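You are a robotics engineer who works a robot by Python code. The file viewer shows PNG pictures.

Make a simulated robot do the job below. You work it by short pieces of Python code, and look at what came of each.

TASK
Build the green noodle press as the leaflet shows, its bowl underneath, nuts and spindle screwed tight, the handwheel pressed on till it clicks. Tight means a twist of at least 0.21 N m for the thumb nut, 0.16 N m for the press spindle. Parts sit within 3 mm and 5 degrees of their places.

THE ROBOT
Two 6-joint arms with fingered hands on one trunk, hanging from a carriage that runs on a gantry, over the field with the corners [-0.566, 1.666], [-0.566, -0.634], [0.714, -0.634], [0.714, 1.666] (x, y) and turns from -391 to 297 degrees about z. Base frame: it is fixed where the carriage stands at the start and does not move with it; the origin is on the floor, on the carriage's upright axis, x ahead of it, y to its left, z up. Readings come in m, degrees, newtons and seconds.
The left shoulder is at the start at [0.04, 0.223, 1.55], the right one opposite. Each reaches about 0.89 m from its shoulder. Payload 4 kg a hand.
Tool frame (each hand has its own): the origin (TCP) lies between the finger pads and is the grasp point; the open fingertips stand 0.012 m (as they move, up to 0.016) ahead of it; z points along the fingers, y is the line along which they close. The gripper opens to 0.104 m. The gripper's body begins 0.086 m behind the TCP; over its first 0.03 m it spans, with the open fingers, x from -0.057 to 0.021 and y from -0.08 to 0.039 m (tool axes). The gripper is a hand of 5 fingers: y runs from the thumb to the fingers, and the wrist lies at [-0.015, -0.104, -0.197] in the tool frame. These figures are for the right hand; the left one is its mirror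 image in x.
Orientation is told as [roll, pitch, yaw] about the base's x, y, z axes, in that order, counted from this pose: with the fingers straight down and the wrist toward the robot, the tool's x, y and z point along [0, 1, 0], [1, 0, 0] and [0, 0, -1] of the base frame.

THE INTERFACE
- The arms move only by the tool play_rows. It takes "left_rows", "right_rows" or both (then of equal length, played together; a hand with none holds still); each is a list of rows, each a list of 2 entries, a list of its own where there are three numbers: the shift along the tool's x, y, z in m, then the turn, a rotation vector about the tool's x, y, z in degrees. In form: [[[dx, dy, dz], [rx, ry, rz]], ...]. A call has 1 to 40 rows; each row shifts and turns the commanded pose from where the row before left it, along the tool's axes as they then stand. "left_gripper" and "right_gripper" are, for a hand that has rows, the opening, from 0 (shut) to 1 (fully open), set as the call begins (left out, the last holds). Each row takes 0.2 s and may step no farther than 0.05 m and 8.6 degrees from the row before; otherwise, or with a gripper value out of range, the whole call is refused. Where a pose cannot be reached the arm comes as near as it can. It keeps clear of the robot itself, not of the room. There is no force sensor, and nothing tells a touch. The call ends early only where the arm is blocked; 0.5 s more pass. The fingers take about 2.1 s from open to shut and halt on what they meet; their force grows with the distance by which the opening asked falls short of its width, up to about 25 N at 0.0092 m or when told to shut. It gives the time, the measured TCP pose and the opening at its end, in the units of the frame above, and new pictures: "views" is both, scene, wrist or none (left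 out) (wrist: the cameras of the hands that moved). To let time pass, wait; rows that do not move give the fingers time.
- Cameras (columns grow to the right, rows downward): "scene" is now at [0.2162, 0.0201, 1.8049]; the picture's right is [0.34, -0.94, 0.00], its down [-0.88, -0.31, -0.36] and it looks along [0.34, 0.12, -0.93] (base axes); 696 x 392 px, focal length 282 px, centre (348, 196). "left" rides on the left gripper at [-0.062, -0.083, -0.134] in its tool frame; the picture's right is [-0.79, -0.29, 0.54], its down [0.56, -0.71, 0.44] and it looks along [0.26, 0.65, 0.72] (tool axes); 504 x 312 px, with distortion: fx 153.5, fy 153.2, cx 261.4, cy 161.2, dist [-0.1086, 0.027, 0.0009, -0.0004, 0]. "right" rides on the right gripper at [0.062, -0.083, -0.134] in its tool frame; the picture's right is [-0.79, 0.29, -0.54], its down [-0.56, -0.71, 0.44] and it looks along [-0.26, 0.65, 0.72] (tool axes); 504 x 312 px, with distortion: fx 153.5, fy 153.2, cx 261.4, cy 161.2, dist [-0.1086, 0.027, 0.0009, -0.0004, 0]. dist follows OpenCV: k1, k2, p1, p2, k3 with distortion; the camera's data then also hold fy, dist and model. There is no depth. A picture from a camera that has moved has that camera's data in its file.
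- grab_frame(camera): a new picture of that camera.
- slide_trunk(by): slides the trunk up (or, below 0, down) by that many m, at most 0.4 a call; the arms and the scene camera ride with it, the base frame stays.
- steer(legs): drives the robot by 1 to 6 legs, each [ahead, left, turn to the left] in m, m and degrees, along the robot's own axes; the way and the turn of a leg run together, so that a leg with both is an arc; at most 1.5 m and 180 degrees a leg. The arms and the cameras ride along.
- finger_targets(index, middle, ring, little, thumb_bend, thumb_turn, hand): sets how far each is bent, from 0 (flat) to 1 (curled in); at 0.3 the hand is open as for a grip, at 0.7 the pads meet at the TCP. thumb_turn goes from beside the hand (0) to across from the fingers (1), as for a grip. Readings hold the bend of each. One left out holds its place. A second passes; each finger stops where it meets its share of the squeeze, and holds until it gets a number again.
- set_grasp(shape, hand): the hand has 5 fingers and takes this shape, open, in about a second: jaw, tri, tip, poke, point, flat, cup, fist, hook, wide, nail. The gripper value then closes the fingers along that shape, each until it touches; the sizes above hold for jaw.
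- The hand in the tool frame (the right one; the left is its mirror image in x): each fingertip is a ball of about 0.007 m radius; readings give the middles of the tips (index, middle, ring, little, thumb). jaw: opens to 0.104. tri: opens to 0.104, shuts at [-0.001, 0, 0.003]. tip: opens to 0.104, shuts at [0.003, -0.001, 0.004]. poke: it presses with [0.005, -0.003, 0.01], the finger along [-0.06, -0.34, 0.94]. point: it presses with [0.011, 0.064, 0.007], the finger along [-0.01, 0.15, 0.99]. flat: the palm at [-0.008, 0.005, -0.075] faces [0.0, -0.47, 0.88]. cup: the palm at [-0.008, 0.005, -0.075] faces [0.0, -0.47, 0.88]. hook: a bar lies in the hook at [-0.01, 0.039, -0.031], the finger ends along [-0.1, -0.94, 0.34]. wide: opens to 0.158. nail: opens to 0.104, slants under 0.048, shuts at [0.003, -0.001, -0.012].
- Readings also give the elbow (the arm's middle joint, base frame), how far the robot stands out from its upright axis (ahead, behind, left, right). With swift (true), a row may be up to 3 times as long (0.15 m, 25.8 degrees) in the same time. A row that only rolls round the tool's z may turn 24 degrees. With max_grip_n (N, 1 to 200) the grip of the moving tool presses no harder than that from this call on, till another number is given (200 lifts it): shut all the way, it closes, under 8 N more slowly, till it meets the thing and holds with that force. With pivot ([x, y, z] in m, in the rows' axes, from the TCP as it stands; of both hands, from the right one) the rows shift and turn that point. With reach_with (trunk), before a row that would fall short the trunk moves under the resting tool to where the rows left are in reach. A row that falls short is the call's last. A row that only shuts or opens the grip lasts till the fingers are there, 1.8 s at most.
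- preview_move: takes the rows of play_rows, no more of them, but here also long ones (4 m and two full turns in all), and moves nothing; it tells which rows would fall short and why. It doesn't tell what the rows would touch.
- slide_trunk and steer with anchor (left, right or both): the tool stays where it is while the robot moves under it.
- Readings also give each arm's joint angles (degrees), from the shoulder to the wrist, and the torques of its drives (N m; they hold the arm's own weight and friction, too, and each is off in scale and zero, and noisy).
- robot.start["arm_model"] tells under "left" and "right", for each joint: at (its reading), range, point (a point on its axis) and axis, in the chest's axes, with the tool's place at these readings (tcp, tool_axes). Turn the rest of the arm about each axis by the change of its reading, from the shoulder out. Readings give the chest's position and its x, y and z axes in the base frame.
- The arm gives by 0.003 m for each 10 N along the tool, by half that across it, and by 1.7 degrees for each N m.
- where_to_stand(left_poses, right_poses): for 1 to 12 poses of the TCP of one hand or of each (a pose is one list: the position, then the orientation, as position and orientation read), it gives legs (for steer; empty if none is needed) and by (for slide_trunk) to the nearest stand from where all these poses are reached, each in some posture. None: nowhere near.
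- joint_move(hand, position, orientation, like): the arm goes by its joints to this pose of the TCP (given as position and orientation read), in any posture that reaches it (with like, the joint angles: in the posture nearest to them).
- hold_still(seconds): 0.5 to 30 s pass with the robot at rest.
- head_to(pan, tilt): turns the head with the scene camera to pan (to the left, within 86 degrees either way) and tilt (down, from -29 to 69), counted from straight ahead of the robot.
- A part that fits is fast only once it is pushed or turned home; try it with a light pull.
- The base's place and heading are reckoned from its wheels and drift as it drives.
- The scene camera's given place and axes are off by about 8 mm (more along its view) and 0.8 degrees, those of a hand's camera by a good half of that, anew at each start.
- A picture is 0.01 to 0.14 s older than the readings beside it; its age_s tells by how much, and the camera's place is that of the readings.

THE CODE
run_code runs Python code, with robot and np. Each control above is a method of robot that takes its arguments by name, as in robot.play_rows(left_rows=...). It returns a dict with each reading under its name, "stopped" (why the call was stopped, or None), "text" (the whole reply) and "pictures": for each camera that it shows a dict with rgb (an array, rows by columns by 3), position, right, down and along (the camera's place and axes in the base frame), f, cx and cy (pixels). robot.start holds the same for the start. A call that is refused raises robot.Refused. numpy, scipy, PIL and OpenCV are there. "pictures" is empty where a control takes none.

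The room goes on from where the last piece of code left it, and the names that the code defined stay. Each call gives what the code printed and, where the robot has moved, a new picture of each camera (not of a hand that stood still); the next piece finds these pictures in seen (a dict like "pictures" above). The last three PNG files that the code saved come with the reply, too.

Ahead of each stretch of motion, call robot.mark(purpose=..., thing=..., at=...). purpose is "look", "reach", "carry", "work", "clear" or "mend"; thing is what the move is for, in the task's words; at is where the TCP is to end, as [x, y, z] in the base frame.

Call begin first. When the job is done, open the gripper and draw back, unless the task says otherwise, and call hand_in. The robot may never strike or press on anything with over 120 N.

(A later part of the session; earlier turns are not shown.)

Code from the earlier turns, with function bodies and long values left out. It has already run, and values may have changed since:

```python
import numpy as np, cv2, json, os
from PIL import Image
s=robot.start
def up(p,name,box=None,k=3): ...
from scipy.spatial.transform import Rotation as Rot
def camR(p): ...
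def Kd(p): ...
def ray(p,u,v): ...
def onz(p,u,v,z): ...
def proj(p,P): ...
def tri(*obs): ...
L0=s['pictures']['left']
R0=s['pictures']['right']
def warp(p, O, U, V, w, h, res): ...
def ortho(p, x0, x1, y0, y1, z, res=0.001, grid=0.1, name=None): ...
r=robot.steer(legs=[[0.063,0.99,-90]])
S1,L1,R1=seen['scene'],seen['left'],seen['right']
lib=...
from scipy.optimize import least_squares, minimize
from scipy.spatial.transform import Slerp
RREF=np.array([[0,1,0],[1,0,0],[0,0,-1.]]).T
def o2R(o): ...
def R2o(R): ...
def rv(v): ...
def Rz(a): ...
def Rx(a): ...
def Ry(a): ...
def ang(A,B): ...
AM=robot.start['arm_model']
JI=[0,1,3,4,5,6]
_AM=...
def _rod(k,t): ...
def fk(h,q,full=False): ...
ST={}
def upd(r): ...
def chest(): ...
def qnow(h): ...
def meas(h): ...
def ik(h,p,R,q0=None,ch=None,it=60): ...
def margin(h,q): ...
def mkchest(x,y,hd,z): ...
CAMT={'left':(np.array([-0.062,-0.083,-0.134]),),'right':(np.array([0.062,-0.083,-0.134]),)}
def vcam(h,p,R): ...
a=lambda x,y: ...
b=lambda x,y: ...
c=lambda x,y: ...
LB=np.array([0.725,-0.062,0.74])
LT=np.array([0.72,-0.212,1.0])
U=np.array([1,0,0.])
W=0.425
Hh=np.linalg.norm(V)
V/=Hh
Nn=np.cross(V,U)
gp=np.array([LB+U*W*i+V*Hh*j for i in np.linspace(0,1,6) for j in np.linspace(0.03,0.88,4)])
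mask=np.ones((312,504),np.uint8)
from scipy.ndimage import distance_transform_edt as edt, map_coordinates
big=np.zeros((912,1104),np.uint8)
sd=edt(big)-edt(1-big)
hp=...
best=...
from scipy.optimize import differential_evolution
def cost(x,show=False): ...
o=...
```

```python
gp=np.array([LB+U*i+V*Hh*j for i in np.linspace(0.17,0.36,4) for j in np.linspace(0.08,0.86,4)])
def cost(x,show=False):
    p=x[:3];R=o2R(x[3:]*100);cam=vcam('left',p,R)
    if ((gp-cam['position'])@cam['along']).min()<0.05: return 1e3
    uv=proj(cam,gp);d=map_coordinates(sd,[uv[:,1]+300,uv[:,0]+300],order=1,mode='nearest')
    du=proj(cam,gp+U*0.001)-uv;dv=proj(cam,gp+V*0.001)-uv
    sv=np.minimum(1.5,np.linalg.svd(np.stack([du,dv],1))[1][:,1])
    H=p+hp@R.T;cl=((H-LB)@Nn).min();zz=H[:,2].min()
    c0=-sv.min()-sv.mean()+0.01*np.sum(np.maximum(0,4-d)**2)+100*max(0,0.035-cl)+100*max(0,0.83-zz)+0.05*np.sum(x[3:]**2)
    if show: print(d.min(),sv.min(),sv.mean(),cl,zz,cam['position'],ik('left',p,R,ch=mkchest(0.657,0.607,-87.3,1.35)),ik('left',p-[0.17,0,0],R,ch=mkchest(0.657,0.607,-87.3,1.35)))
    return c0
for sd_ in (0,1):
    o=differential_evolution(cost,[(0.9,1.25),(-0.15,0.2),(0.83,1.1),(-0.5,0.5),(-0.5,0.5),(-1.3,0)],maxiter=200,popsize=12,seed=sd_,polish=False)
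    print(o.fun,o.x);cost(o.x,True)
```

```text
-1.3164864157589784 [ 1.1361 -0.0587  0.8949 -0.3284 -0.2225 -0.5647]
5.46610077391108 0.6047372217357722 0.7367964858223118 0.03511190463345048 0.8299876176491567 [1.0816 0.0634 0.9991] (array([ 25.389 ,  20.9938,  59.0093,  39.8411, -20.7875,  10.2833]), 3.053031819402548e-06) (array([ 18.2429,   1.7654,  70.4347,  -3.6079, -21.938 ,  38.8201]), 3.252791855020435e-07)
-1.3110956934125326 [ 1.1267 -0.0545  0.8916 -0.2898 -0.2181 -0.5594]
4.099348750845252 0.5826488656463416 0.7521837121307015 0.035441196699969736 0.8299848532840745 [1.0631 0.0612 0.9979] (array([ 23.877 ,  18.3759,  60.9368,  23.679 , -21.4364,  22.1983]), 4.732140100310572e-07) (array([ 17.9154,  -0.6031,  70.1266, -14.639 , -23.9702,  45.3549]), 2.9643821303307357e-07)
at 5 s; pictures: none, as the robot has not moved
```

```python
lib=r'''
CMD={}; PICS={}; LOG=[]
def sync(h=None):
    for k in ([h] if h else ['left','right']): CMD[k]=meas(k)
def keep(name,pics):
    for k,v in pics.items():
        d=dict(v); d['cam']=k; d['st']=dict(ST); PICS[name+'_'+k[0]]=d
def grab(name,*cams):
    for c_ in cams:
        r=robot.grab_frame(camera=c_)
        keep(name,r['pictures'])
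def path(start,wps,v=0.04,w=7.5,blend=0.04,ease=True):
    # start,(p,R) waypoints -> list of poses, corners rounded
    pts=[start]+[(np.array(p,float),R) for p,R in wps]
    D=[];
    for (p0,A),(p1,B) in zip(pts[:-1],pts[1:]):
        n=max(np.linalg.norm(p1-p0)/v,ang(A,B)/w,1e-3); D.append(n)
    T=np.r_[0,np.cumsum(D)];N=T[-1]
    sl=Slerp(T,Rot.from_matrix([R for _,R in pts]));P=np.array([p for p,_ in pts])
    lin=lambda t:np.array([np.interp(t,T,P[:,i]) for i in range(3)])
    def at(t):
        for i in range(1,len(pts)-1):
            b=min(blend/v,D[i-1]/2,D[i]/2)
            if b>0 and abs(t-T[i])<b:
                u=(t-T[i]+b)/(2*b); return (1-u)**2*lin(T[i]-b)+2*u*(1-u)*P[i]+u*u*lin(T[i]+b)
        return lin(t)
    if ease and N>1.5:
        n=int(np.ceil(N+1.2)); wts=np.ones(n); wts[0]=0.5; wts[-1]=0.3 
        ts=np.cumsum(wts)/wts.sum()*N
    else:
        n=int(np.ceil(N)); ts=np.arange(1,n+1)/n*N
    return [(at(t),sl(min(t,N)).as_matrix()) for t in ts]
def torows(start,poses):
    rows=[];p,R=start
    for q,Q in poses:
        rows.append([[float(x) for x in R.T@(q-p)],[float(x) for x in np.degrees(Rot.from_matrix(R.T@Q).as_rotvec())]]);p,R=q,Q
    return rows
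def check(h,poses,ch=None,q0=None,show=True):
    q=qnow(h) if q0 is None else q0;we=0;wm=999;wj=0
    for p,R in poses:
        q2,e=ik(h,p,R,q,ch);we=max(we,e);wm=min(wm,margin(h,q2));wj=max(wj,np.abs(q2-q).max());q=q2
    if show: print(h,'rows',len(poses),'err %.4f margin %.1f jump %.1f'%(we,wm,wj),'q',q.round(0))
    return we,wm,wj,q
def brief(r,hs):
    if r.get('stopped'): print('STOPPED:',r['stopped'])
    for l in r['text'].split('\n'):
        if l.split(':')[0] not in r and not l.startswith('at ') and l.strip(): print('  !',l)
    for h in hs:
        p,R=meas(h)
        print(h,'t %.1f'%r['time'],'p',p,'o',np.array(ST[h+'_orientation']),'w',ST[h+'_grip_width'],'| off mm',((p-CMD[h][0])*1000).round(1),'deg',np.degrees(Rot.from_matrix(R@CMD[h][1].T).as_rotvec()).round(2))
def play(P,grip=None,views='none',name=None,quiet=False,**kw):
    # P: {hand:[poses]}
    n=max(len(x) for x in P.values());i=0;r=None
    P={h:list(x)+[x[-1]]*(n-len(x)) for h,x in P.items()}
    while i<n:
        m=min(40,n-i);a=dict(kw)
        for h,x in P.items():
            a[h+'_rows']=torows(CMD[h],x[i:i+m])
            g=grip.get(h) if isinstance(grip,dict) else grip
            if g is not None and i==0: a[h+'_gripper']=float(g)
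        if i+m>=n and (name or views!='none'): a['views']=views if views!='none' else 'both'
        r=robot.play_rows(**a);upd(r);LOG.append({k:v for k,v in r.items() if k!='pictures'})
        for h,x in P.items(): CMD[h]=x[i+m-1]
        i+=m
        if r.get('stopped'): break
    if name: keep(name,r['pictures'])
    if not quiet or r.get('stopped'): brief(r,P.keys())
    return r
def go(h,wps,grip=None,v=0.04,w=7.5,blend=0.04,ease=True,force=False,**kw):
    ps=path(CMD[h],wps,v,w,blend,ease)
    e,m,j,q=check(h,ps,show=False)
    if not force and (e>0.003 or j>35):
        print('NOT MOVED: err',e,'margin',m,'jump',j,q); raise RuntimeError('unreachable')
    return play({h:ps},grip,**kw)
def slide(by,anchor=None):
    r=robot.slide_trunk(by=by,**({'anchor':anchor} if anchor else {}));upd(r);sync();brief(r,['left','right']);print('chest',ST['chest position']);return r
def drive(legs,anchor=None):
    r=robot.steer(legs=legs,**({'anchor':anchor} if anchor else {}));upd(r);sync();brief(r,['left','right']);print('robot',ST['robot x, y, heading']);return r
'''
open('lib2.py','w').write(lib); exec(lib)
sync()
for n_,p_,st in (('0',s['pictures'],s),('1',{'scene':S1,'left':L1,'right':R1},r)):
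    upd(st);keep(n_,p_)
print(ik('right',*meas('right'),ch=mkchest(0.657,0.607,-87.3,1.35)))
robot.mark(purpose="look",thing="leaflet",at=[1.12,-0.045,0.90])
slide(-0.2,'right')
RA=o2R([-29,-21,-57])
go('left',[([1.12,-0.045,0.90],RA)],name='lf1')
def leaf(p,name,res=0.0004):
    Image.fromarray(warp(p,LB+U*(W+0.03)+V*(Hh+0.02),-U,-V,W+0.06,Hh+0.06,res)).save(name)
leaf(PICS['lf1_l'],'a.png')
```

```text
(array([-40.5777,  75.7027, 129.1393,  29.47  , -39.3957,  49.8   ]), 0.08817194517342193)
left t 7.4 p [0.9802 0.1331 1.0099] o [ -0.1  -0.1 -87.5] w 0.1039 | off mm [0. 0. 0.] deg [0. 0. 0.]
right t 7.4 p [0.2189 0.2323 0.9822] o [  0.    0.  -87.3] w 0.1037 | off mm [0. 0. 0.] deg [0. 0. 0.]
chest [0.6568, 0.608, 1.441]
left t 9.4 p [ 1.1208 -0.0443  0.8994] o [-28.8 -20.8 -56.8] w 0.104 | off mm [ 0.8  0.7 -0.6] deg [ 0.27 -0.05  0.27]
at 9 s; pictures: scene, left, a.png
```

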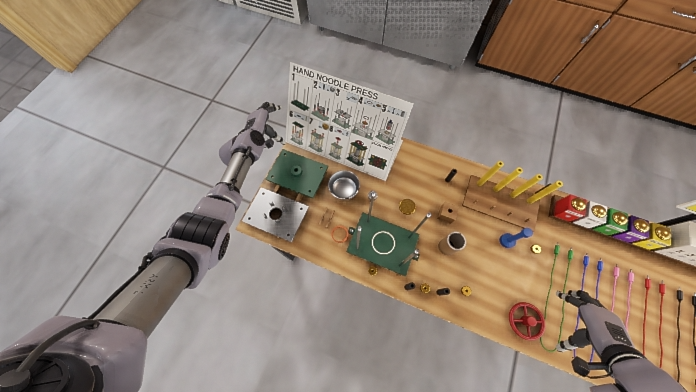

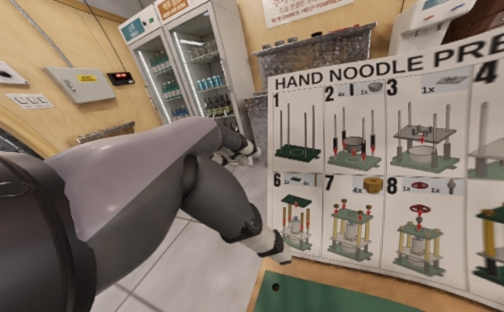

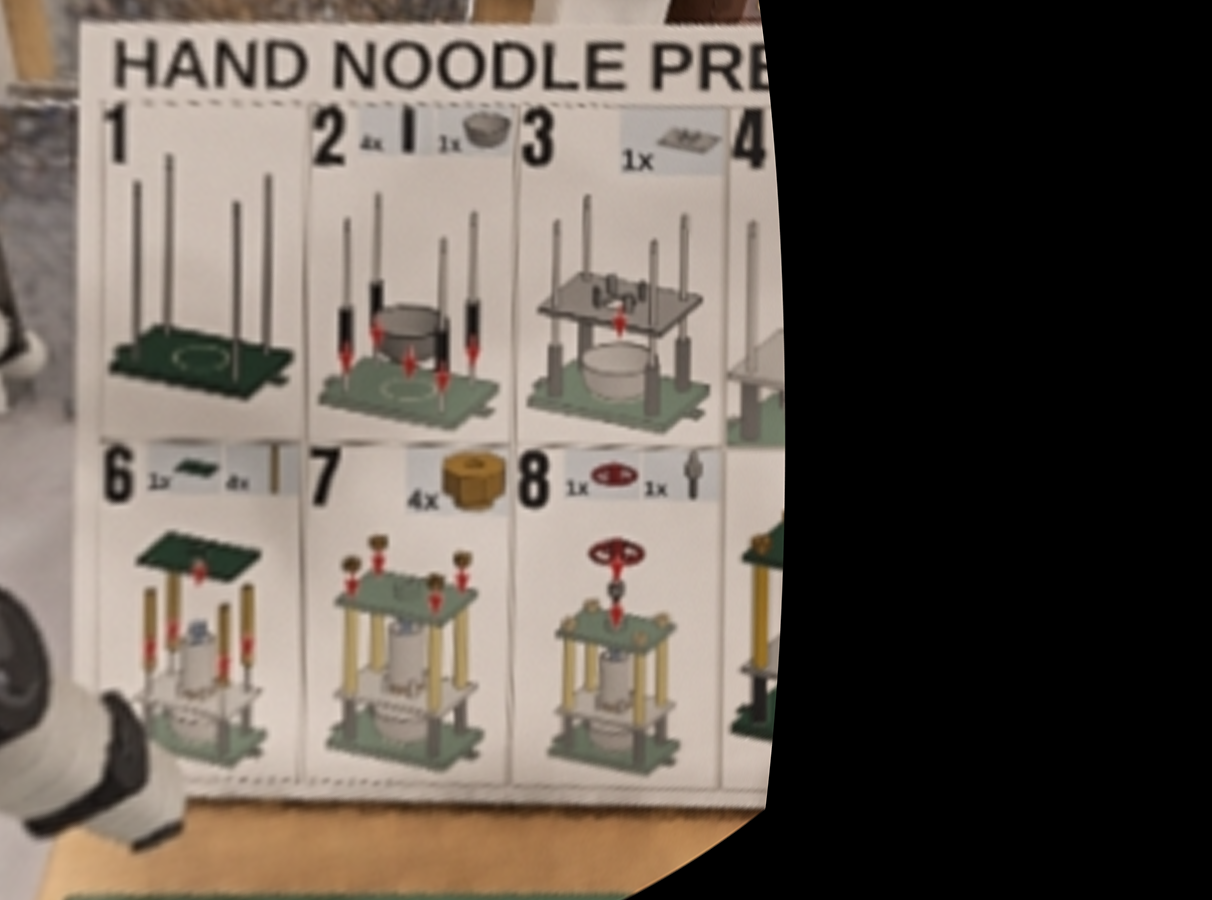

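```python
robot.mark(purpose="look",thing="leaflet",at=[0.925,-0.04,0.90])
q,e=ik('left',[0.925,-0.04,0.90],RA);c_,C_=chest();print(q,e,c_+fk('left',q,True)[2]@C_.T)
go('left',[([0.925,-0.04,0.90],RA)],name='lf2')
leaf(PICS['lf2_l'],'a.png')
```

```text
[ 18.675    4.1905  44.977  -98.8802  -1.4726 134.202 ] 8.306254344786844e-06 [[0.811  0.575  1.4413]
 [0.8815 0.5782 1.4413]
 [0.913  0.441  1.1259]
 [0.9231 0.3663 1.0551]
 [0.9309 0.1507 1.0169]
 [0.9373 0.1016 0.9929]]
NOT MOVED: err 0.0008610450073371581 margin 25.698438002613223 jump 70.85717331897753 [ 18.6766   4.2064  44.9758 -99.0177  -1.4613 134.3508]
Traceback (most recent call last):
  File "code11", line 4, in <module>
    go('left',[([0.925,-0.04,0.90],RA)],name='lf2')
    ~~^^^^^^^^^^^^^^^^^^^^^^^^^^^^^^^^^^^^^^^^^^^^^
RuntimeError: unreachable
at 9 s; pictures: none, as the robot has not moved
```

```python
gp=np.array([LB+U*i+V*Hh*j for i in np.linspace(0.0,0.17,4) for j in np.linspace(0.08,0.86,4)])
def cost(x,show=False):
    p=x[:3];R=o2R(x[3:]*100);cam=vcam('left',p,R)
    if ((gp-cam['position'])@cam['along']).min()<0.05: return 1e3
    uv=proj(cam,gp);d=map_coordinates(sd,[uv[:,1]+300,uv[:,0]+300],order=1,mode='nearest')
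    du=proj(cam,gp+U*0.001)-uv;dv=proj(cam,gp+V*0.001)-uv
    sv=np.minimum(1.5,np.linalg.svd(np.stack([du,dv],1))[1][:,1])
    H=p+hp@R.T;cl=((H-LB)@Nn).min();zz=H[:,2].min()
    c0=-sv.min()-sv.mean()+0.01*np.sum(np.maximum(0,4-d)**2)+100*max(0,0.035-cl)+100*max(0,0.83-zz)+0.05*np.sum(x[3:]**2)
    if c0>-0.5 and not show: return c0+1
    q,e=ik('left',p,R,it=12)
    if show: print(d.min(),sv.min(),sv.mean(),cl,zz,cam['position'],q,e)
    return c0+min(1,100*e+0.1*max(0,q[4]+15))
o=differential_evolution(cost,[(0.8,1.05),(-0.15,0.1),(0.83,1.0),(-0.4,0.1),(-0.4,0.2),(-0.9,-0.3)],maxiter=70,popsize=10,seed=0,polish=False)
print(o.fun,o.x);cost(o.x,True)
check('left',path(CMD['left'],[(o.x[:3],o2R(o.x[3:]*100))]))
```

```text
-1.3299631051002807 [ 0.9248 -0.0449  0.8854 -0.1937 -0.2255 -0.53  ]
3.8600480656641594 0.5495262405066582 0.8016568766317982 0.038909395143672185 0.8310494102133033 [0.8347 0.0535 0.9899] [ 21.941   -1.2098  39.1733 -91.1071 -15.9097 118.6734] 2.5581858379310578e-05
left rows 7 err 0.0069 margin 21.8 jump 67.9 q [ 22.  -1.  39. -91. -16. 119.]
at 9 s; pictures: none, as the robot has not moved
```

```python
print(qnow('left'))
def cost2(x):
    c0=cost(x)
    if c0>-0.3: return c0+1
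    q,e=ik('left',x[:3],o2R(x[3:]*100),it=12)
    return c0+min(0.9,0.02*max(0,abs(q[3])-35))
o=differential_evolution(cost2,[(0.8,1.05),(-0.15,0.1),(0.83,1.0),(-0.4,0.1),(-0.4,0.2),(-0.9,-0.3)],maxiter=70,popsize=10,seed=0,polish=False)
print(o.fun,o.x);cost(o.x,True)
check('left',path(CMD['left'],[(o.x[:3],o2R(o.x[3:]*100))]))
```

```text
[ 29.5  17.8  41.9  55.3 -12.4 -12.2]
-1.2944560305241952 [ 0.9604 -0.0397  0.887  -0.1812 -0.1763 -0.6267]
6.793438335946007 0.5638142771593307 0.7535774309594317 0.037129822954822284 0.8383315016647043 [0.8896 0.0625 1.0022] [ 22.147   -0.2068  48.7593 -25.3978 -15.3104  49.2132] 1.065062860048592e-06
left rows 6 err 0.0000 margin 22.8 jump 21.5 q [ 22.  -0.  49. -25. -15.  49.]
at 9 s; pictures: none, as the robot has not moved
```

```python
robot.mark(purpose="look",thing="leaflet",at=[0.96,-0.04,0.887])
go('left',[(o.x[:3],o2R(o.x[3:]*100))],name='lf2',v=0.035)
leaf(PICS['lf2_l'],'a.png')
up(PICS['lf2_l'],'b.png',(300,0,504,312),4.5)
up(PICS['lf2_s'],'c.png',(230,130,570,350),4.5)
```

```text
left t 11.1 p [ 0.9614 -0.0372  0.885 ] o [-18.  -17.6 -62.6] w 0.104 | off mm [ 1.   2.5 -2. ] deg [ 0.07 -0.09  0.1 ]
at 11 s; pictures: scene, left, a.png, b.png, c.png
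```

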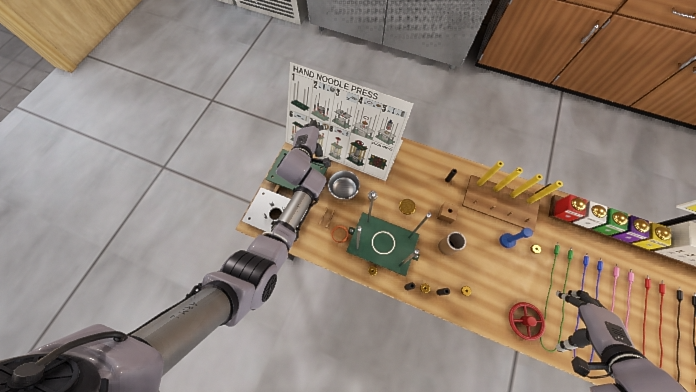

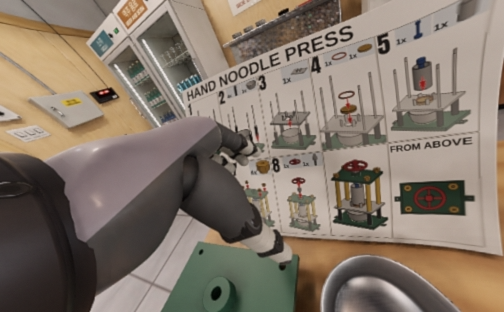

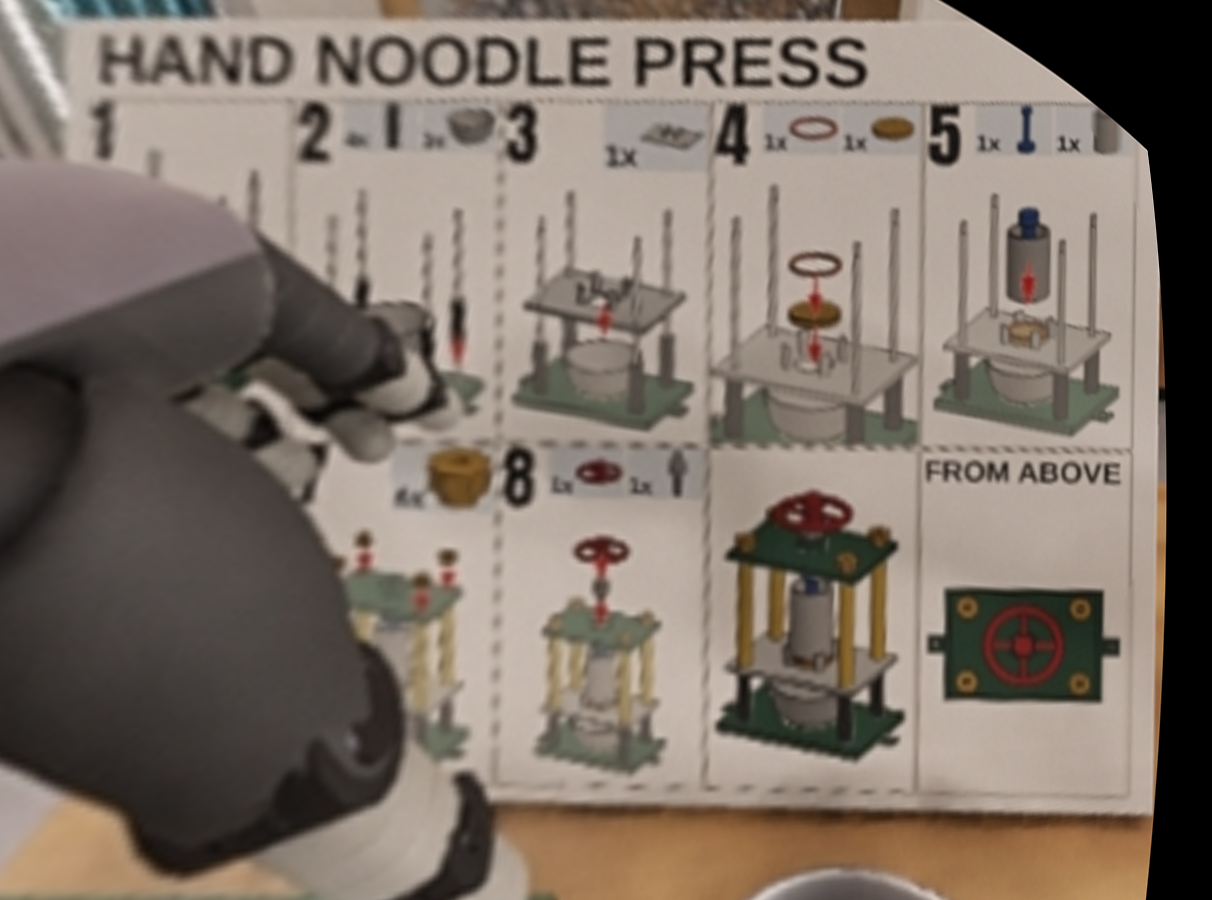

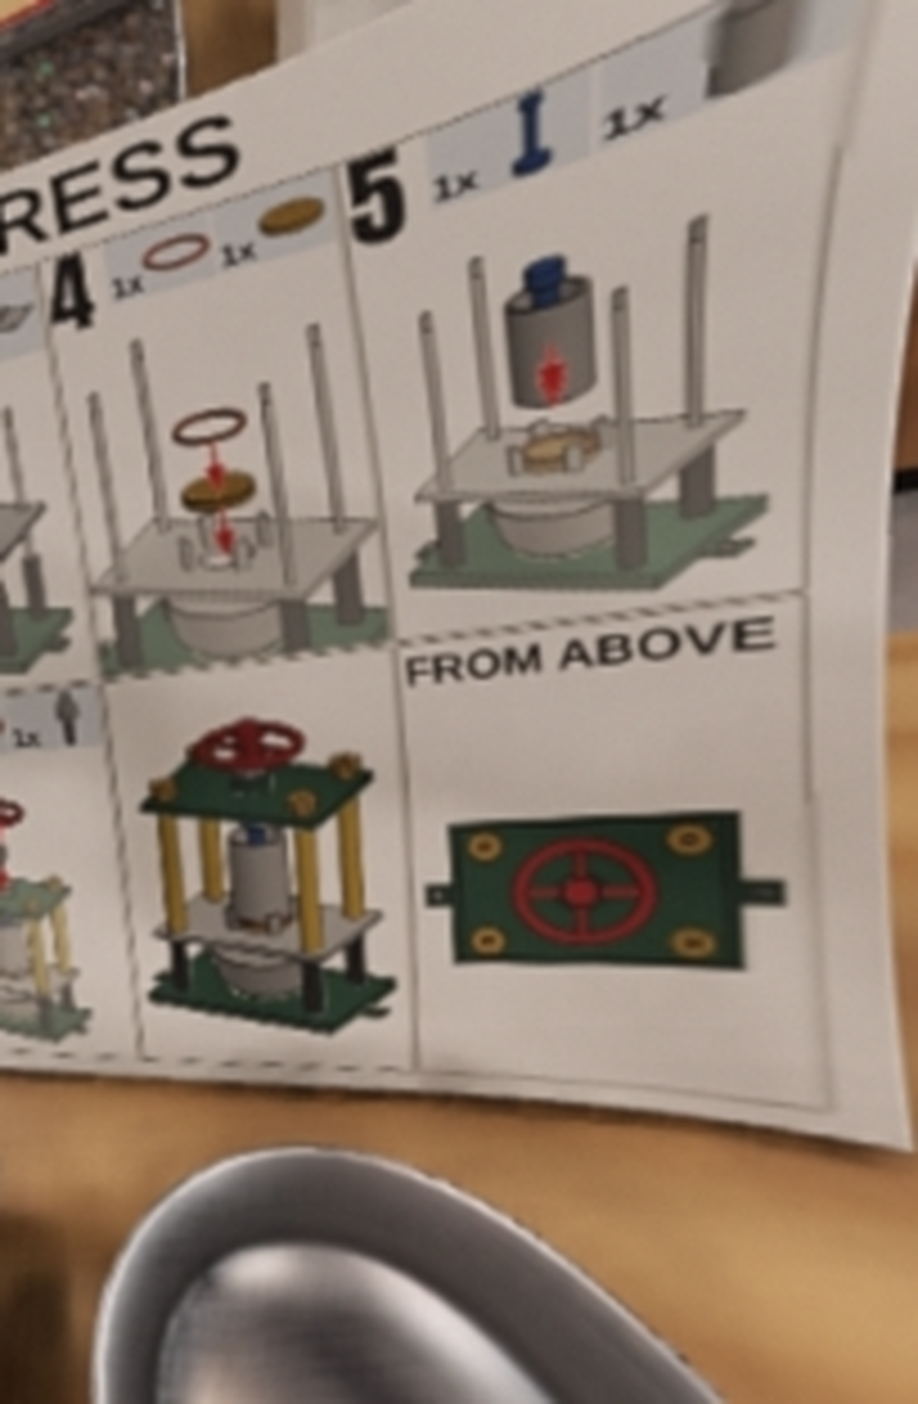

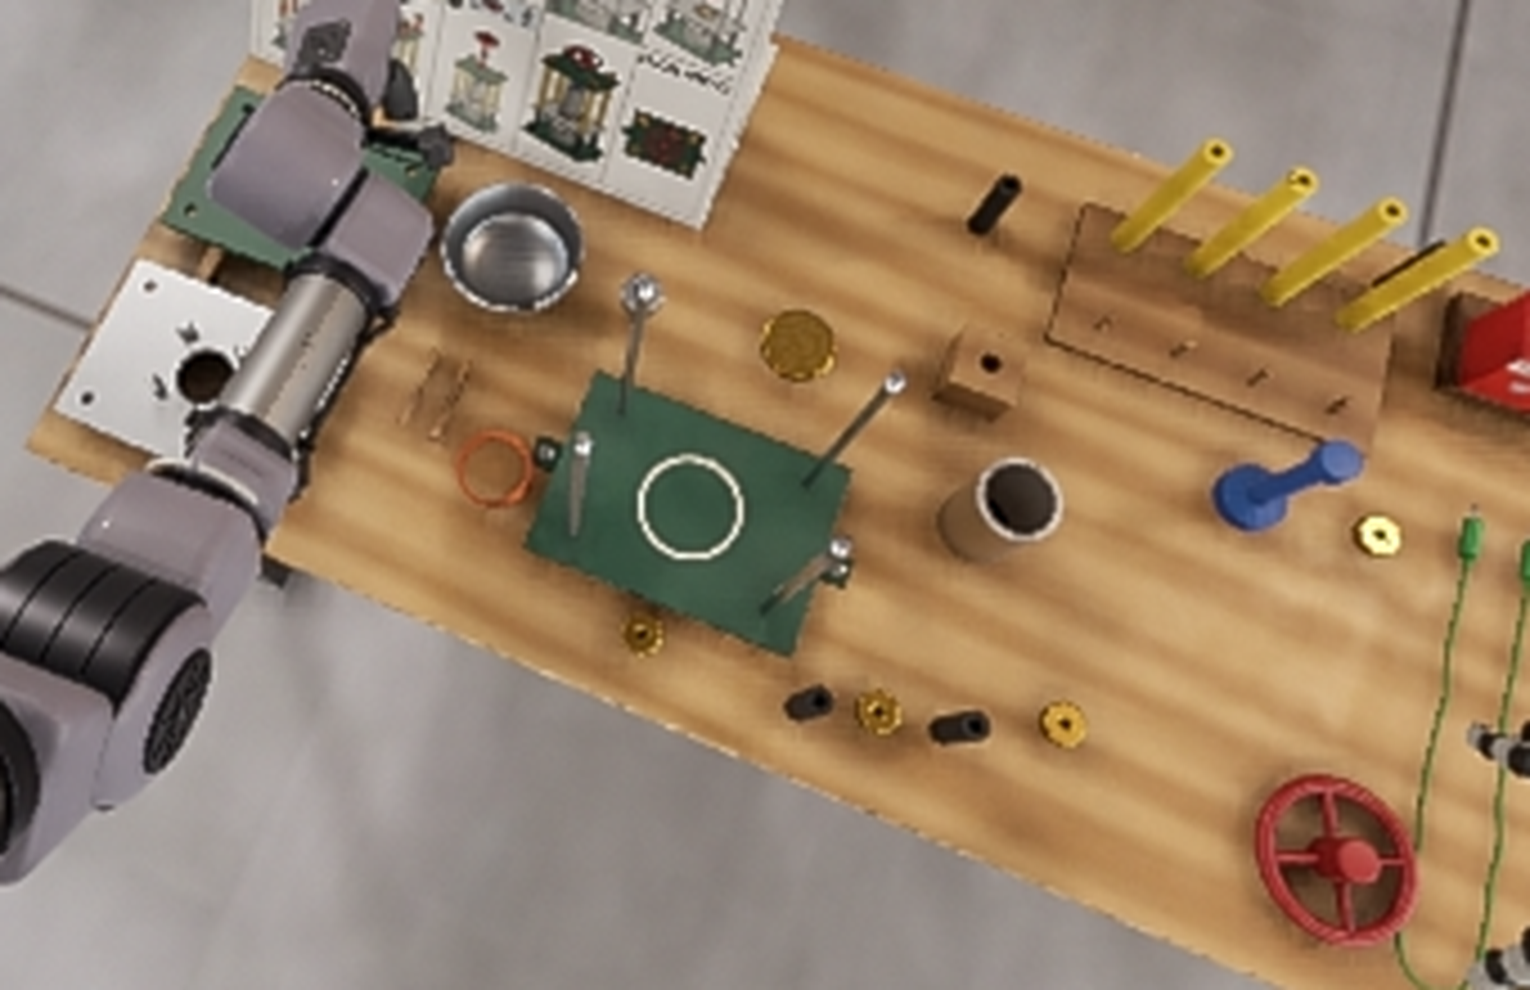

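```python
import time
OBS=[]
def addobs(pic,x0,y0,k,d):
    for n,(x,y) in d.items(): OBS.append((pic,n,x0+(x+0.5)/k-0.5,y0+(y+0.5)/k-0.5))
addobs('0_s',290,60,5,dict(cFL=(279,484),cBL=(440,538),cBR=(360,764),cFR=(188,705),fFL=(290,522),fBL=(403,559),fBR=(346,719),fFR=(224,683),tFL=(286,338),tBL=(428,383),tBR=(353,578),tFR=(205,527),gFL=(555,201),gBL=(665,230),gBR=(620,363),gFR=(509,331),sFL=(378,154),sBL=(483,182),sBR=(432,311),sFR=(324,280),N2=(137,773),N3=(128,938),blk=(469,873),lBR=(603,633),lTR=(918,548),lTL=(1033,66),B1=(133,680),B2=(114,809),B3=(670,886)))
addobs('0_s',240,190,5,dict(N4=(572,646),Y1=(948,383),Y2=(924,478),Y3=(899,577),Y4=(873,681),B4=(903,741)))
addobs('0_l',250,0,4,dict(cFL=(220,604),cBL=(352,517),cBR=(522,685),cFR=(350,788),fFL=(254,609),fBL=(348,548),fBR=(464,673),fFR=(348,742),tBL=(263,302),tBR=(450,424),tFR=(256,558),gFL=(176,353),gBL=(248,308),gBR=(312,348),gFR=(234,404),sFL=(70,440),sBR=(183,444),sFR=(111,498),N1=(246,700),N2=(381,879),N3=(572,1039),blk=(779,642),lBR=(525,441),B1=(305,812),B2=(432,938)))
addobs('1_s',270,80,4.5,dict(cBL=(413,635),cBR=(643,724),cFR=(586,894),cFL=(346,794),fBL=(435,671),fBR=(601,740),fFR=(562,855),fFL=(392,782),tBR=(672,657),tFR=(621,803),tFL=(398,712),gBL=(93,391),gBR=(242,449),gFR=(195,547),sBR=(161,620),sFR=(109,727),N1=(451,875),N2=(662,943),N3=(831,956),N4=(1118,785),blk=(767,628),lBR=(508,503),lTR=(616,203),lTL=(120,28),B1=(607,935),B2=(748,958),B3=(786,465),Y1=(967,441),Y2=(1044,468),Y3=(1124,495),Y4=(1204,523)))
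addobs('1_l',220,40,4.5,dict(cBL=(779,626),cBR=(1181,430),cFL=(1010,869),fBL=(859,631),fBR=(1160,489),fFL=(1031,795),tBL=(1064,312),gBL=(242,740),gBR=(412,647),gFR=(482,774),gFL=(284,867),sBR=(541,882),sFR=(641,1072),sFL=(385,1154),blk=(1130,209),B3=(854,135),lBR=(668,440),lTR=(481,47)))
addobs('1_r',0,0,4.5,dict(cBR=(560,417),cFR=(232,558),fBR=(469,400),fFR=(209,480),fBL=(68,135),N2=(357,668),N3=(693,768),N4=(1155,694),B2=(452,662),blk=(799,370),B3=(899,253),Y1=(1089,233),Y2=(1158,292),Y3=(1225,349),Y4=(1289,407),lBR=(530,167)))
addobs('lf2_s',230,130,4.5,dict(cBL=(598,372),cBR=(852,467),cFR=(791,657),cFL=(526,546),fBL=(624,412),fBR=(807,485),fFR=(765,610),fFL=(575,533),tBR=(895,382),tFR=(841,547),tFL=(583,443),gBL=(248,107),gFL=(191,208),sBL=(150,286),sFL=(87,398),N1=(641,634),N2=(879,711),N3=(1065,723),N4=(1380,535),blk=(990,362),B1=(819,699),B2=(974,725),B3=(1010,184),Y1=(1217,151),Y2=(1302,181),Y3=(1392,211),Y4=(1482,241),lBR=(701,229)))
def sheet(items,name,k=10,hw=12,cols=6):
    # items: (pic,u,v,label)
    T=[]
    for pic,u,v,lab in items:
        im=PICS[pic]['rgb'];u0,v0=int(round(u))-hw,int(round(v))-hw
        M=np.array([[1/k,0,u0-0.5+0.5/k],[0,1/k,v0-0.5+0.5/k]]);n=(2*hw+1)*k
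        t=cv2.warpAffine(im,M,(n,n),flags=cv2.INTER_CUBIC|cv2.WARP_INVERSE_MAP)
        X,Y=int(round((u-u0+0.5)*k-0.5)),int(round((v-v0+0.5)*k-0.5))
        cv2.drawMarker(t,(X,Y),(255,0,255),cv2.MARKER_CROSS,10,1);cv2.putText(t,'%s %s %d,%d'%(pic,lab,u0,v0),(2,12),0,0.4,(0,255,255),1);T.append(t)
    while len(T)%cols:T.append(T[0]*0)
    Image.fromarray(np.vstack([np.hstack(T[i:i+cols]) for i in range(0,len(T),cols)])).save(name)
up(PICS['0_r'],'a.png',(0,0,260,160),5)
up(PICS['lf2_l'],'b.png',(150,220,504,312),4)
up(PICS['lf1_l'],'c.png',(230,40,504,312),4)
```

```text
at 11 s; pictures: a.png, b.png, c.png
```

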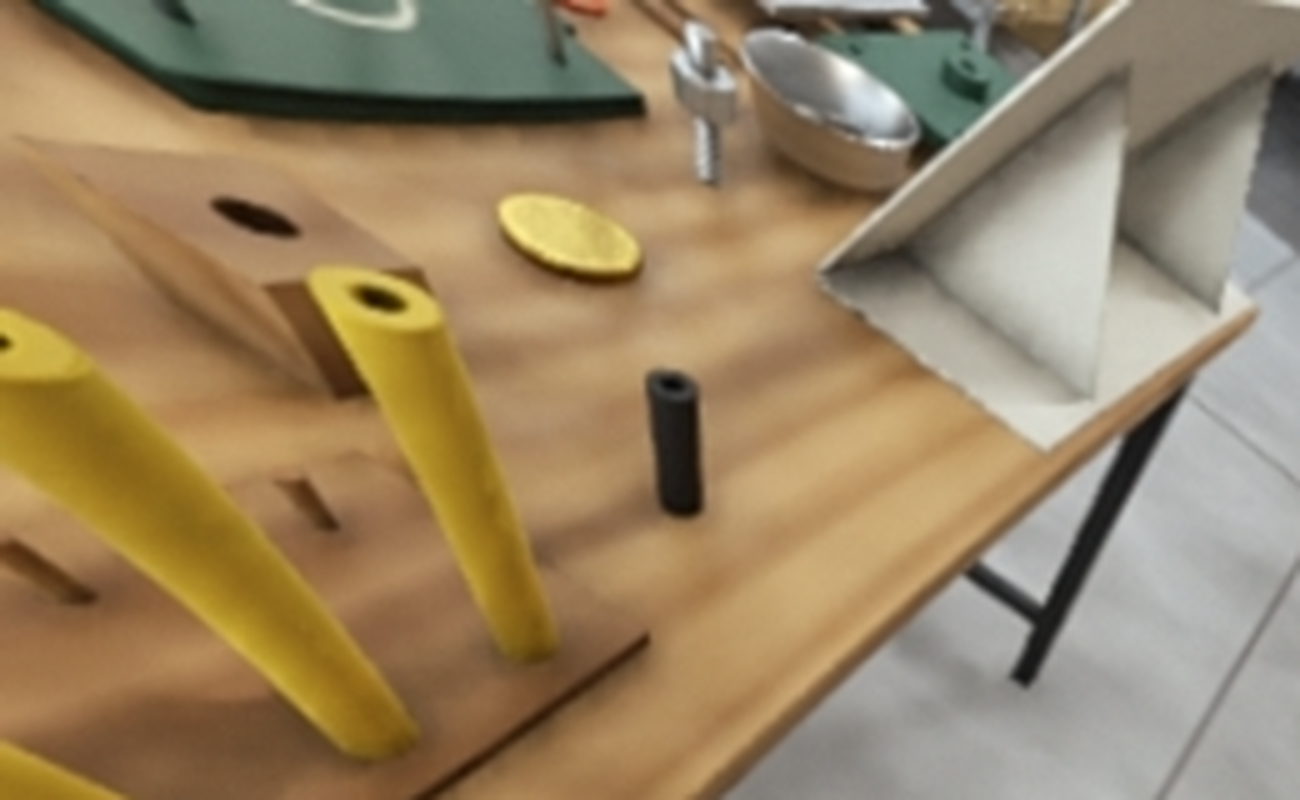

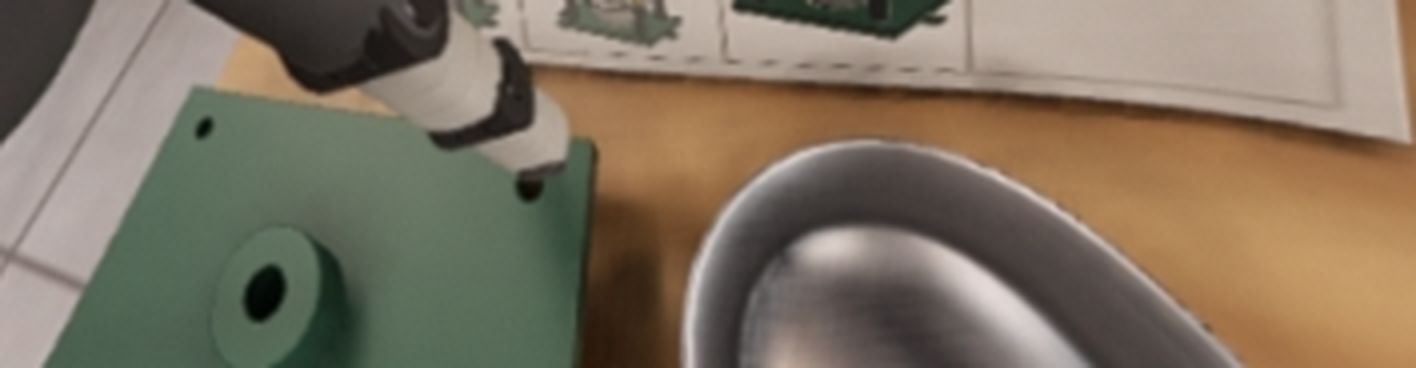

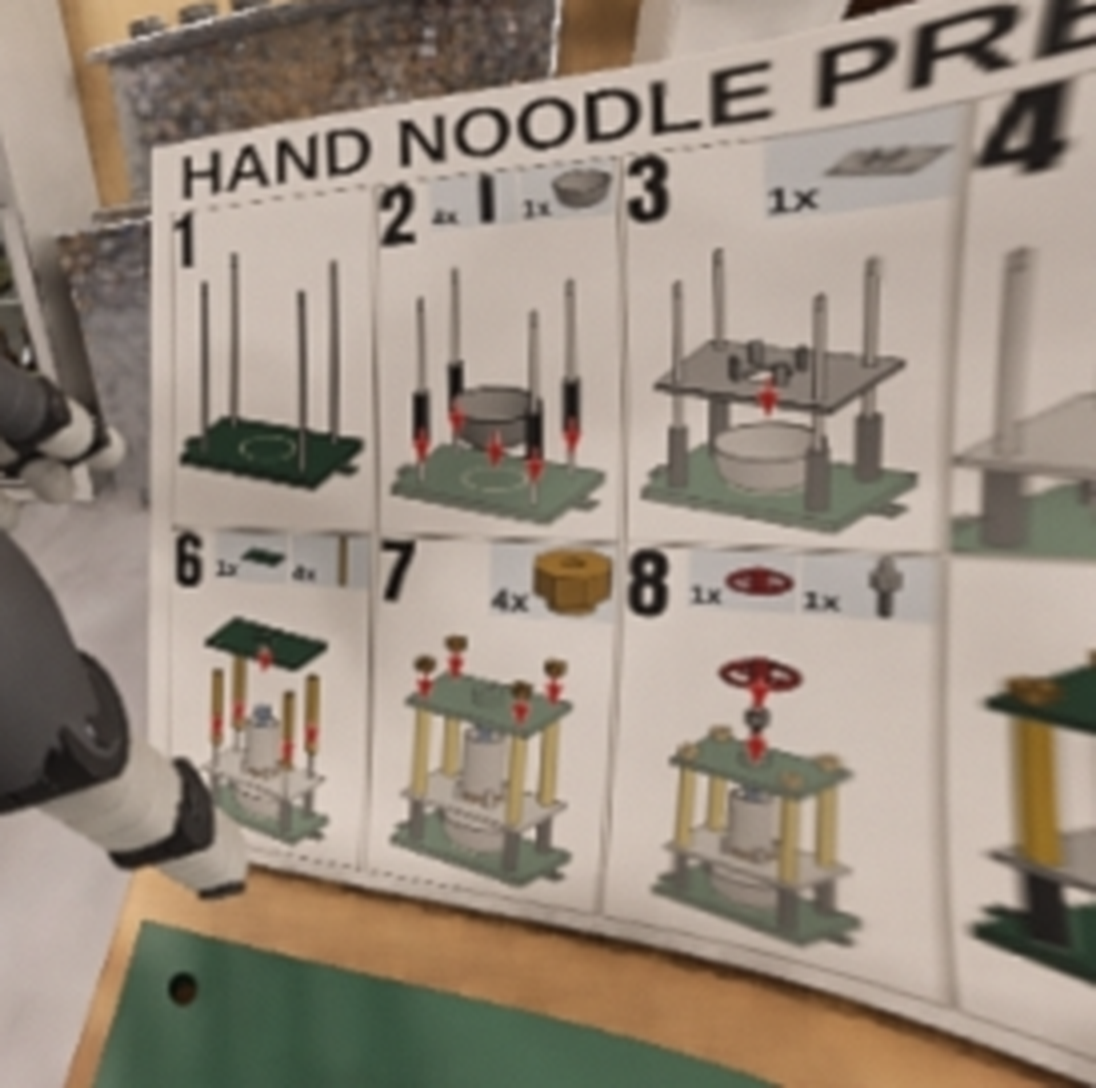

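```python
addobs('0_r',0,0,5,dict(cBL=(641,95),fBL=(559,62),blk=(255,217),Y1=(377,297),B3=(672,381),lBR=(819,270),gC=(967,66)))
addobs('lf2_l',150,220,4,dict(gBL=(204,127),gC=(265,293),gcBL=(193,87),gcBR=(592,141),lBR=(1411,142)))
addobs('lf1_l',230,40,4,dict(gBL=(182,988),gcBL=(141,921),lTL=(152,148)))
addobs('1_l',220,40,4.5,dict(gC=(342,752),gcBL=(218,733),gcBR=(428,618)))
addobs('1_s',270,80,4.5,dict(gC=(139,460),gcBR=(270,440)))
addobs('0_s',290,60,5,dict(gC=(591,267),gcBL=(688,218),gcBR=(635,390)))
lib=r'''
CORR={'scene':np.zeros(6),'left':np.zeros(6),'right':np.zeros(6)}
STAND={}   # stand id -> (dx,dy,dth): world = Rz(dth)(base-PIV)+PIV+(dx,dy)
PIV=np.array([0.66,0.16,0.])
def stand_of(name): return PICS[name].get('stand',1)
def cc(name,corr=None,stand=None,jit=None):
    p=PICS[name];k=(corr or CORR)[p['cam']]
    if 'R0' not in p: p['R0']=camR(p)
    R=p['R0'];o=np.array(p['position'],float)+R@k[:3];R=R@Rot.from_rotvec(k[3:6]).as_matrix()
    if jit is not None: o=o+jit[:3];R=Rot.from_rotvec(jit[3:]).as_matrix()@R
    st=(stand or STAND).get(stand_of(name))
    if st is not None:
        Z=_rod([0,0,1.],st[2]);o=Z@(o-PIV)+PIV+[st[0],st[1],0];R=Z@R
    d=dict(p);d.update(position=o,right=R[:,0],down=R[:,1],along=R[:,2],Rm=R);return d
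def camR(p):
    if 'Rm' in p: return p['Rm']
    M=np.array([p['right'],p['down'],p['along']],float).T
    U,_,Vt=np.linalg.svd(M); return U@Vt
def proj(p,P):
    Q=(np.atleast_2d(np.array(P,float))-p['position'])@camR(p)
    x=Q[:,0]/Q[:,2];y=Q[:,1]/Q[:,2]
    if 'dist' in p:
        k1,k2,p1,p2,k3=p['dist'];r2=x*x+y*y;g=1+k1*r2+k2*r2*r2
        x,y=x*g+2*p1*x*y+p2*(r2+2*x*x),y*g+p1*(r2+2*y*y)+2*p2*x*y
    return np.stack([p['f']*x+p['cx'],p.get('fy',p['f'])*y+p['cy']],1)
'''
open('lib3.py','w').write(lib); exec(lib)
for k in PICS: PICS[k]['stand']=0 if k.startswith('0_') else 1
def BA(OBS,show=True):
    names=sorted({n for _,n,_,_ in OBS});pics=sorted({p for p,_,_,_ in OBS})
    X0={}
    for n in names:
        ob=[(cc(p),u,v) for p,m,u,v in OBS if m==n]
        X0[n]=tri(*ob)[0] if len(ob)>1 else onz(*ob[0],0.82)
    ni={n:i for i,n in enumerate(names)}
    grp={p:([ni[n] for q,n,_,_ in OBS if q==p],np.array([(u,v) for q,n,u,v in OBS if q==p])) for p in pics}
    def un(x):
        corr={k:x[6*i:6*i+6] for i,k in enumerate(['scene','left','right'])};st={0:x[18:21]}
        J=x[21:21+6*len(pics)].reshape(-1,6);X=x[21+6*len(pics):].reshape(-1,3);return corr,st,J,X
    def f(x):
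        corr,st,J,X=un(x);r=[]
        for i,p in enumerate(pics):
            idx,uv=grp[p];r.append(((proj(cc(p,corr,st,J[i]),X[idx])-uv)/0.4).ravel())
        r+= [corr['scene']/np.r_[.005,.005,.008,[.009]*3],corr['left']/np.r_[.003,.003,.005,[.006]*3],corr['right']/np.r_[.003,.003,.005,[.006]*3],st[0]/[.03,.03,.03],(J/np.r_[[.0006]*3,[.0015]*3]).ravel()]
        g=lambda n:X[ni[n]]
        for grp_ in (['cFL','cFR','cBL','cBR','fFL','fFR','fBL','fBR'],['tFL','tFR','tBL','tBR'],['gFL','gFR','gBL','gBR','gcBL','gcBR'],['sFL','sFR','sBL','sBR'],['N1','N2','N3','N4'],['B1','B2','B3','B4'],['Y1','Y2','Y3','Y4']):
            z=np.array([g(n)[2] for n in grp_]);r.append((z-z.mean())/0.0003)
        for k in('FL','FR','BL','BR'): r.append((g('f'+k)-g('t'+k))[:2]/0.0003)
        return np.concatenate(r)
    x0=np.r_[np.zeros(21+6*len(pics)),np.concatenate([X0[n] for n in names])]
    o=least_squares(f,x0,loss='soft_l1',f_scale=2,x_scale=0.001)
    corr,st,J,X=un(o.x)
    if show:
        for k in corr: print(k,(corr[k][:3]*1000).round(1),np.degrees(corr[k][3:]).round(2))
        print('stand0',st[0])
        for i,p in enumerate(pics):
            idx,uv=grp[p];e=proj(cc(p,corr,st,J[i]),X[idx])-uv
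            print(p,'rms %.2f'%np.sqrt((e**2).mean()),(J[i][:3]*1000).round(1),np.degrees(J[i][3:]).round(2),[(names[j],k.round(1)) for j,k in zip(idx,e) if np.abs(k).max()>1])
    return corr,st,{n:X[ni[n]] for n in names}
corr,st,PT=BA(OBS)
CORR.update(corr);STAND.update(st)
for n,v in PT.items(): print(n,v)
```

```text
scene [ 0.9 -7.4  6. ] [-0.36 -0.52  0.03]
left [-0.   1.4  9.5] [-0.28  0.44  0.06]
right [2.9 5.1 0.7] [-0.84 -0.43 -0.04]
stand0 [ 0.0027 -0.0022 -0.0016]
0_l rms 0.43 [-0.2 -0.  -0.3] [ 0.02  0.03 -0.04] [('gBL', array([-1.5, -1.3]))]
0_r rms 0.36 [ 0.  -0.  -0.1] [0.01 0.03 0.02] [('lBR', array([-1.1,  0.5]))]
0_s rms 0.26 [ 0.1  0.  -0. ] [ 0.01 -0.05 -0.  ] []
1_l rms 0.24 [0.1 0.1 0.1] [0.03 0.04 0.01] []
1_r rms 0.20 [-0.2  0.1  0.1] [ 0.01  0.01 -0.03] []
1_s rms 0.22 [-0.  -0.1 -0.3] [ 0.03 -0.    0.01] []
lf1_l rms 0.15 [-0.3 -0.1 -0.2] [ 0.01  0.   -0.03] []
lf2_l rms 0.15 [ 0.4 -0.1  0.4] [-0.03 -0.02  0.07] []
lf2_s rms 0.27 [0.  0.1 0.3] [ 0.04  0.01 -0.  ] []
B1 [0.5409 0.2686 0.8145]
B2 [0.4412 0.2446 0.8145]
B3 [ 0.5222 -0.1478  0.8146]
B4 [ 0.2074 -0.2184  0.8145]
N1 [0.6627 0.2656 0.7577]
N2 [0.4907 0.2518 0.7577]
N3 [0.3679 0.2104 0.7577]
N4 [ 0.1866 -0.0064  0.7577]
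Y1 [ 0.413  -0.1726  0.9042]
Y2 [ 0.3539 -0.1724  0.9042]
Y3 [ 0.2939 -0.1726  0.9042]
Y4 [ 0.2342 -0.1727  0.9042]
blk [ 0.4921 -0.0135  0.7898]
cBL [0.7644 0.0923 0.7516]
cBR [0.5575 0.0922 0.7518]
cFL [0.7657 0.2377 0.7517]
cFR [0.5562 0.2368 0.7516]
fBL [0.7353 0.1153 0.7519]
fBR [0.5871 0.1157 0.7517]
fFL [0.7356 0.2149 0.7518]
fFR [0.5872 0.2156 0.7518]
gBL [ 1.1147 -0.0057  0.7691]
gBR [ 0.9662 -0.0055  0.7691]
gC [1.0399 0.0448 0.7869]
gFL [1.1154 0.0942 0.7691]
gFR [0.9658 0.0948 0.7691]
gcBL [ 1.134  -0.0222  0.7691]
gcBR [ 0.9452 -0.0223  0.7691]
lBR [ 0.7311 -0.0572  0.7446]
lTL [ 1.1459 -0.2151  1.0017]
lTR [ 0.7285 -0.208   1.0019]
sBL [1.1147 0.1644 0.7669]
sBR [0.9651 0.1648 0.7669]
sFL [1.1145 0.2648 0.7669]
sFR [0.965  0.2646 0.7669]
tBL [0.7352 0.1154 1.016 ]
tBR [0.5871 0.1159 1.0158]
tFL [0.7356 0.2149 1.0159]
tFR [0.5873 0.2155 1.0158]
at 11 s; pictures: none, as the robot has not moved
```

```python
def view(name,box,k,draw=None,fn=None):
    p=cc(name);x0,y0,x1,y1=box
    M=np.array([[1/k,0,x0-0.5+0.5/k],[0,1/k,y0-0.5+0.5/k]])
    t=cv2.warpAffine(p['rgb'],M,(int((x1-x0)*k),int((y1-y0)*k)),flags=cv2.INTER_CUBIC|cv2.WARP_INVERSE_MAP)
    for item in (draw or []):
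        P,col=item[0],item[1]
        P=np.atleast_2d(P)
        if ((P-p['position'])@p['along']).min()<0.01: continue
        uv=(proj(p,P)-[x0,y0]+0.5)*k-0.5
        if np.abs(uv).max()>1e4: continue
        if len(item)>2 and item[2]=='l': cv2.polylines(t,[np.round(uv*16).astype(np.int32)],False,col,1,cv2.LINE_AA,4)
        else:
            for q in uv: cv2.circle(t,tuple(int(z) for z in np.round(q*16)),24,col,-1,cv2.LINE_AA,4)
    if fn: Image.fromarray(t).save(fn)
    return t
def hcat(ims,fn):
    H=max(i.shape[0] for i in ims)
    Image.fromarray(np.hstack([np.pad(i,((0,H-i.shape[0]),(0,4),(0,0))) for i in ims])).save(fn)
def handpts(name,h):
    st=PICS[name]['st'];p=np.array(st[h+'_position']);R=o2R(st[h+'_orientation']);m=1 if h=='right' else -1
    tips=np.array(st[h+'_fingertips']);o=np.array([[0,0,0],[m*0.062,-0.083,-0.134],[-m*0.015,-0.104,-0.197],[-m*0.015,-0.0713,-0.1533],[-m*0.008,0.005,-0.075]])
    c,C=np.array(st['chest position']),np.array(st['chest axes']).T
    P=fk(h,np.array(st[h+'_joint angles'])[JI],True)[2]@C.T+c
    return [(p+tips@R.T,(255,0,0)),(p+o@R.T,(0,255,0)),(P,(0,255,255),'l')]
hcat([view('lf1_s',(170,90,300,260),5,handpts('lf1_s','left')),view('lf2_s',(540,270,696,392),5,handpts('lf2_s','right'))],'a.png')
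hcat([view('1_s',(195,120,310,290),5,handpts('1_s','left')),view('1_s',(510,270,640,392),5,handpts('1_s','right'))],'b.png')
view('lf1_l',(0,90,330,312),3.5,handpts('lf1_l','left'),'c.png');
```

```text
at 11 s; pictures: a.png, b.png, c.png
```

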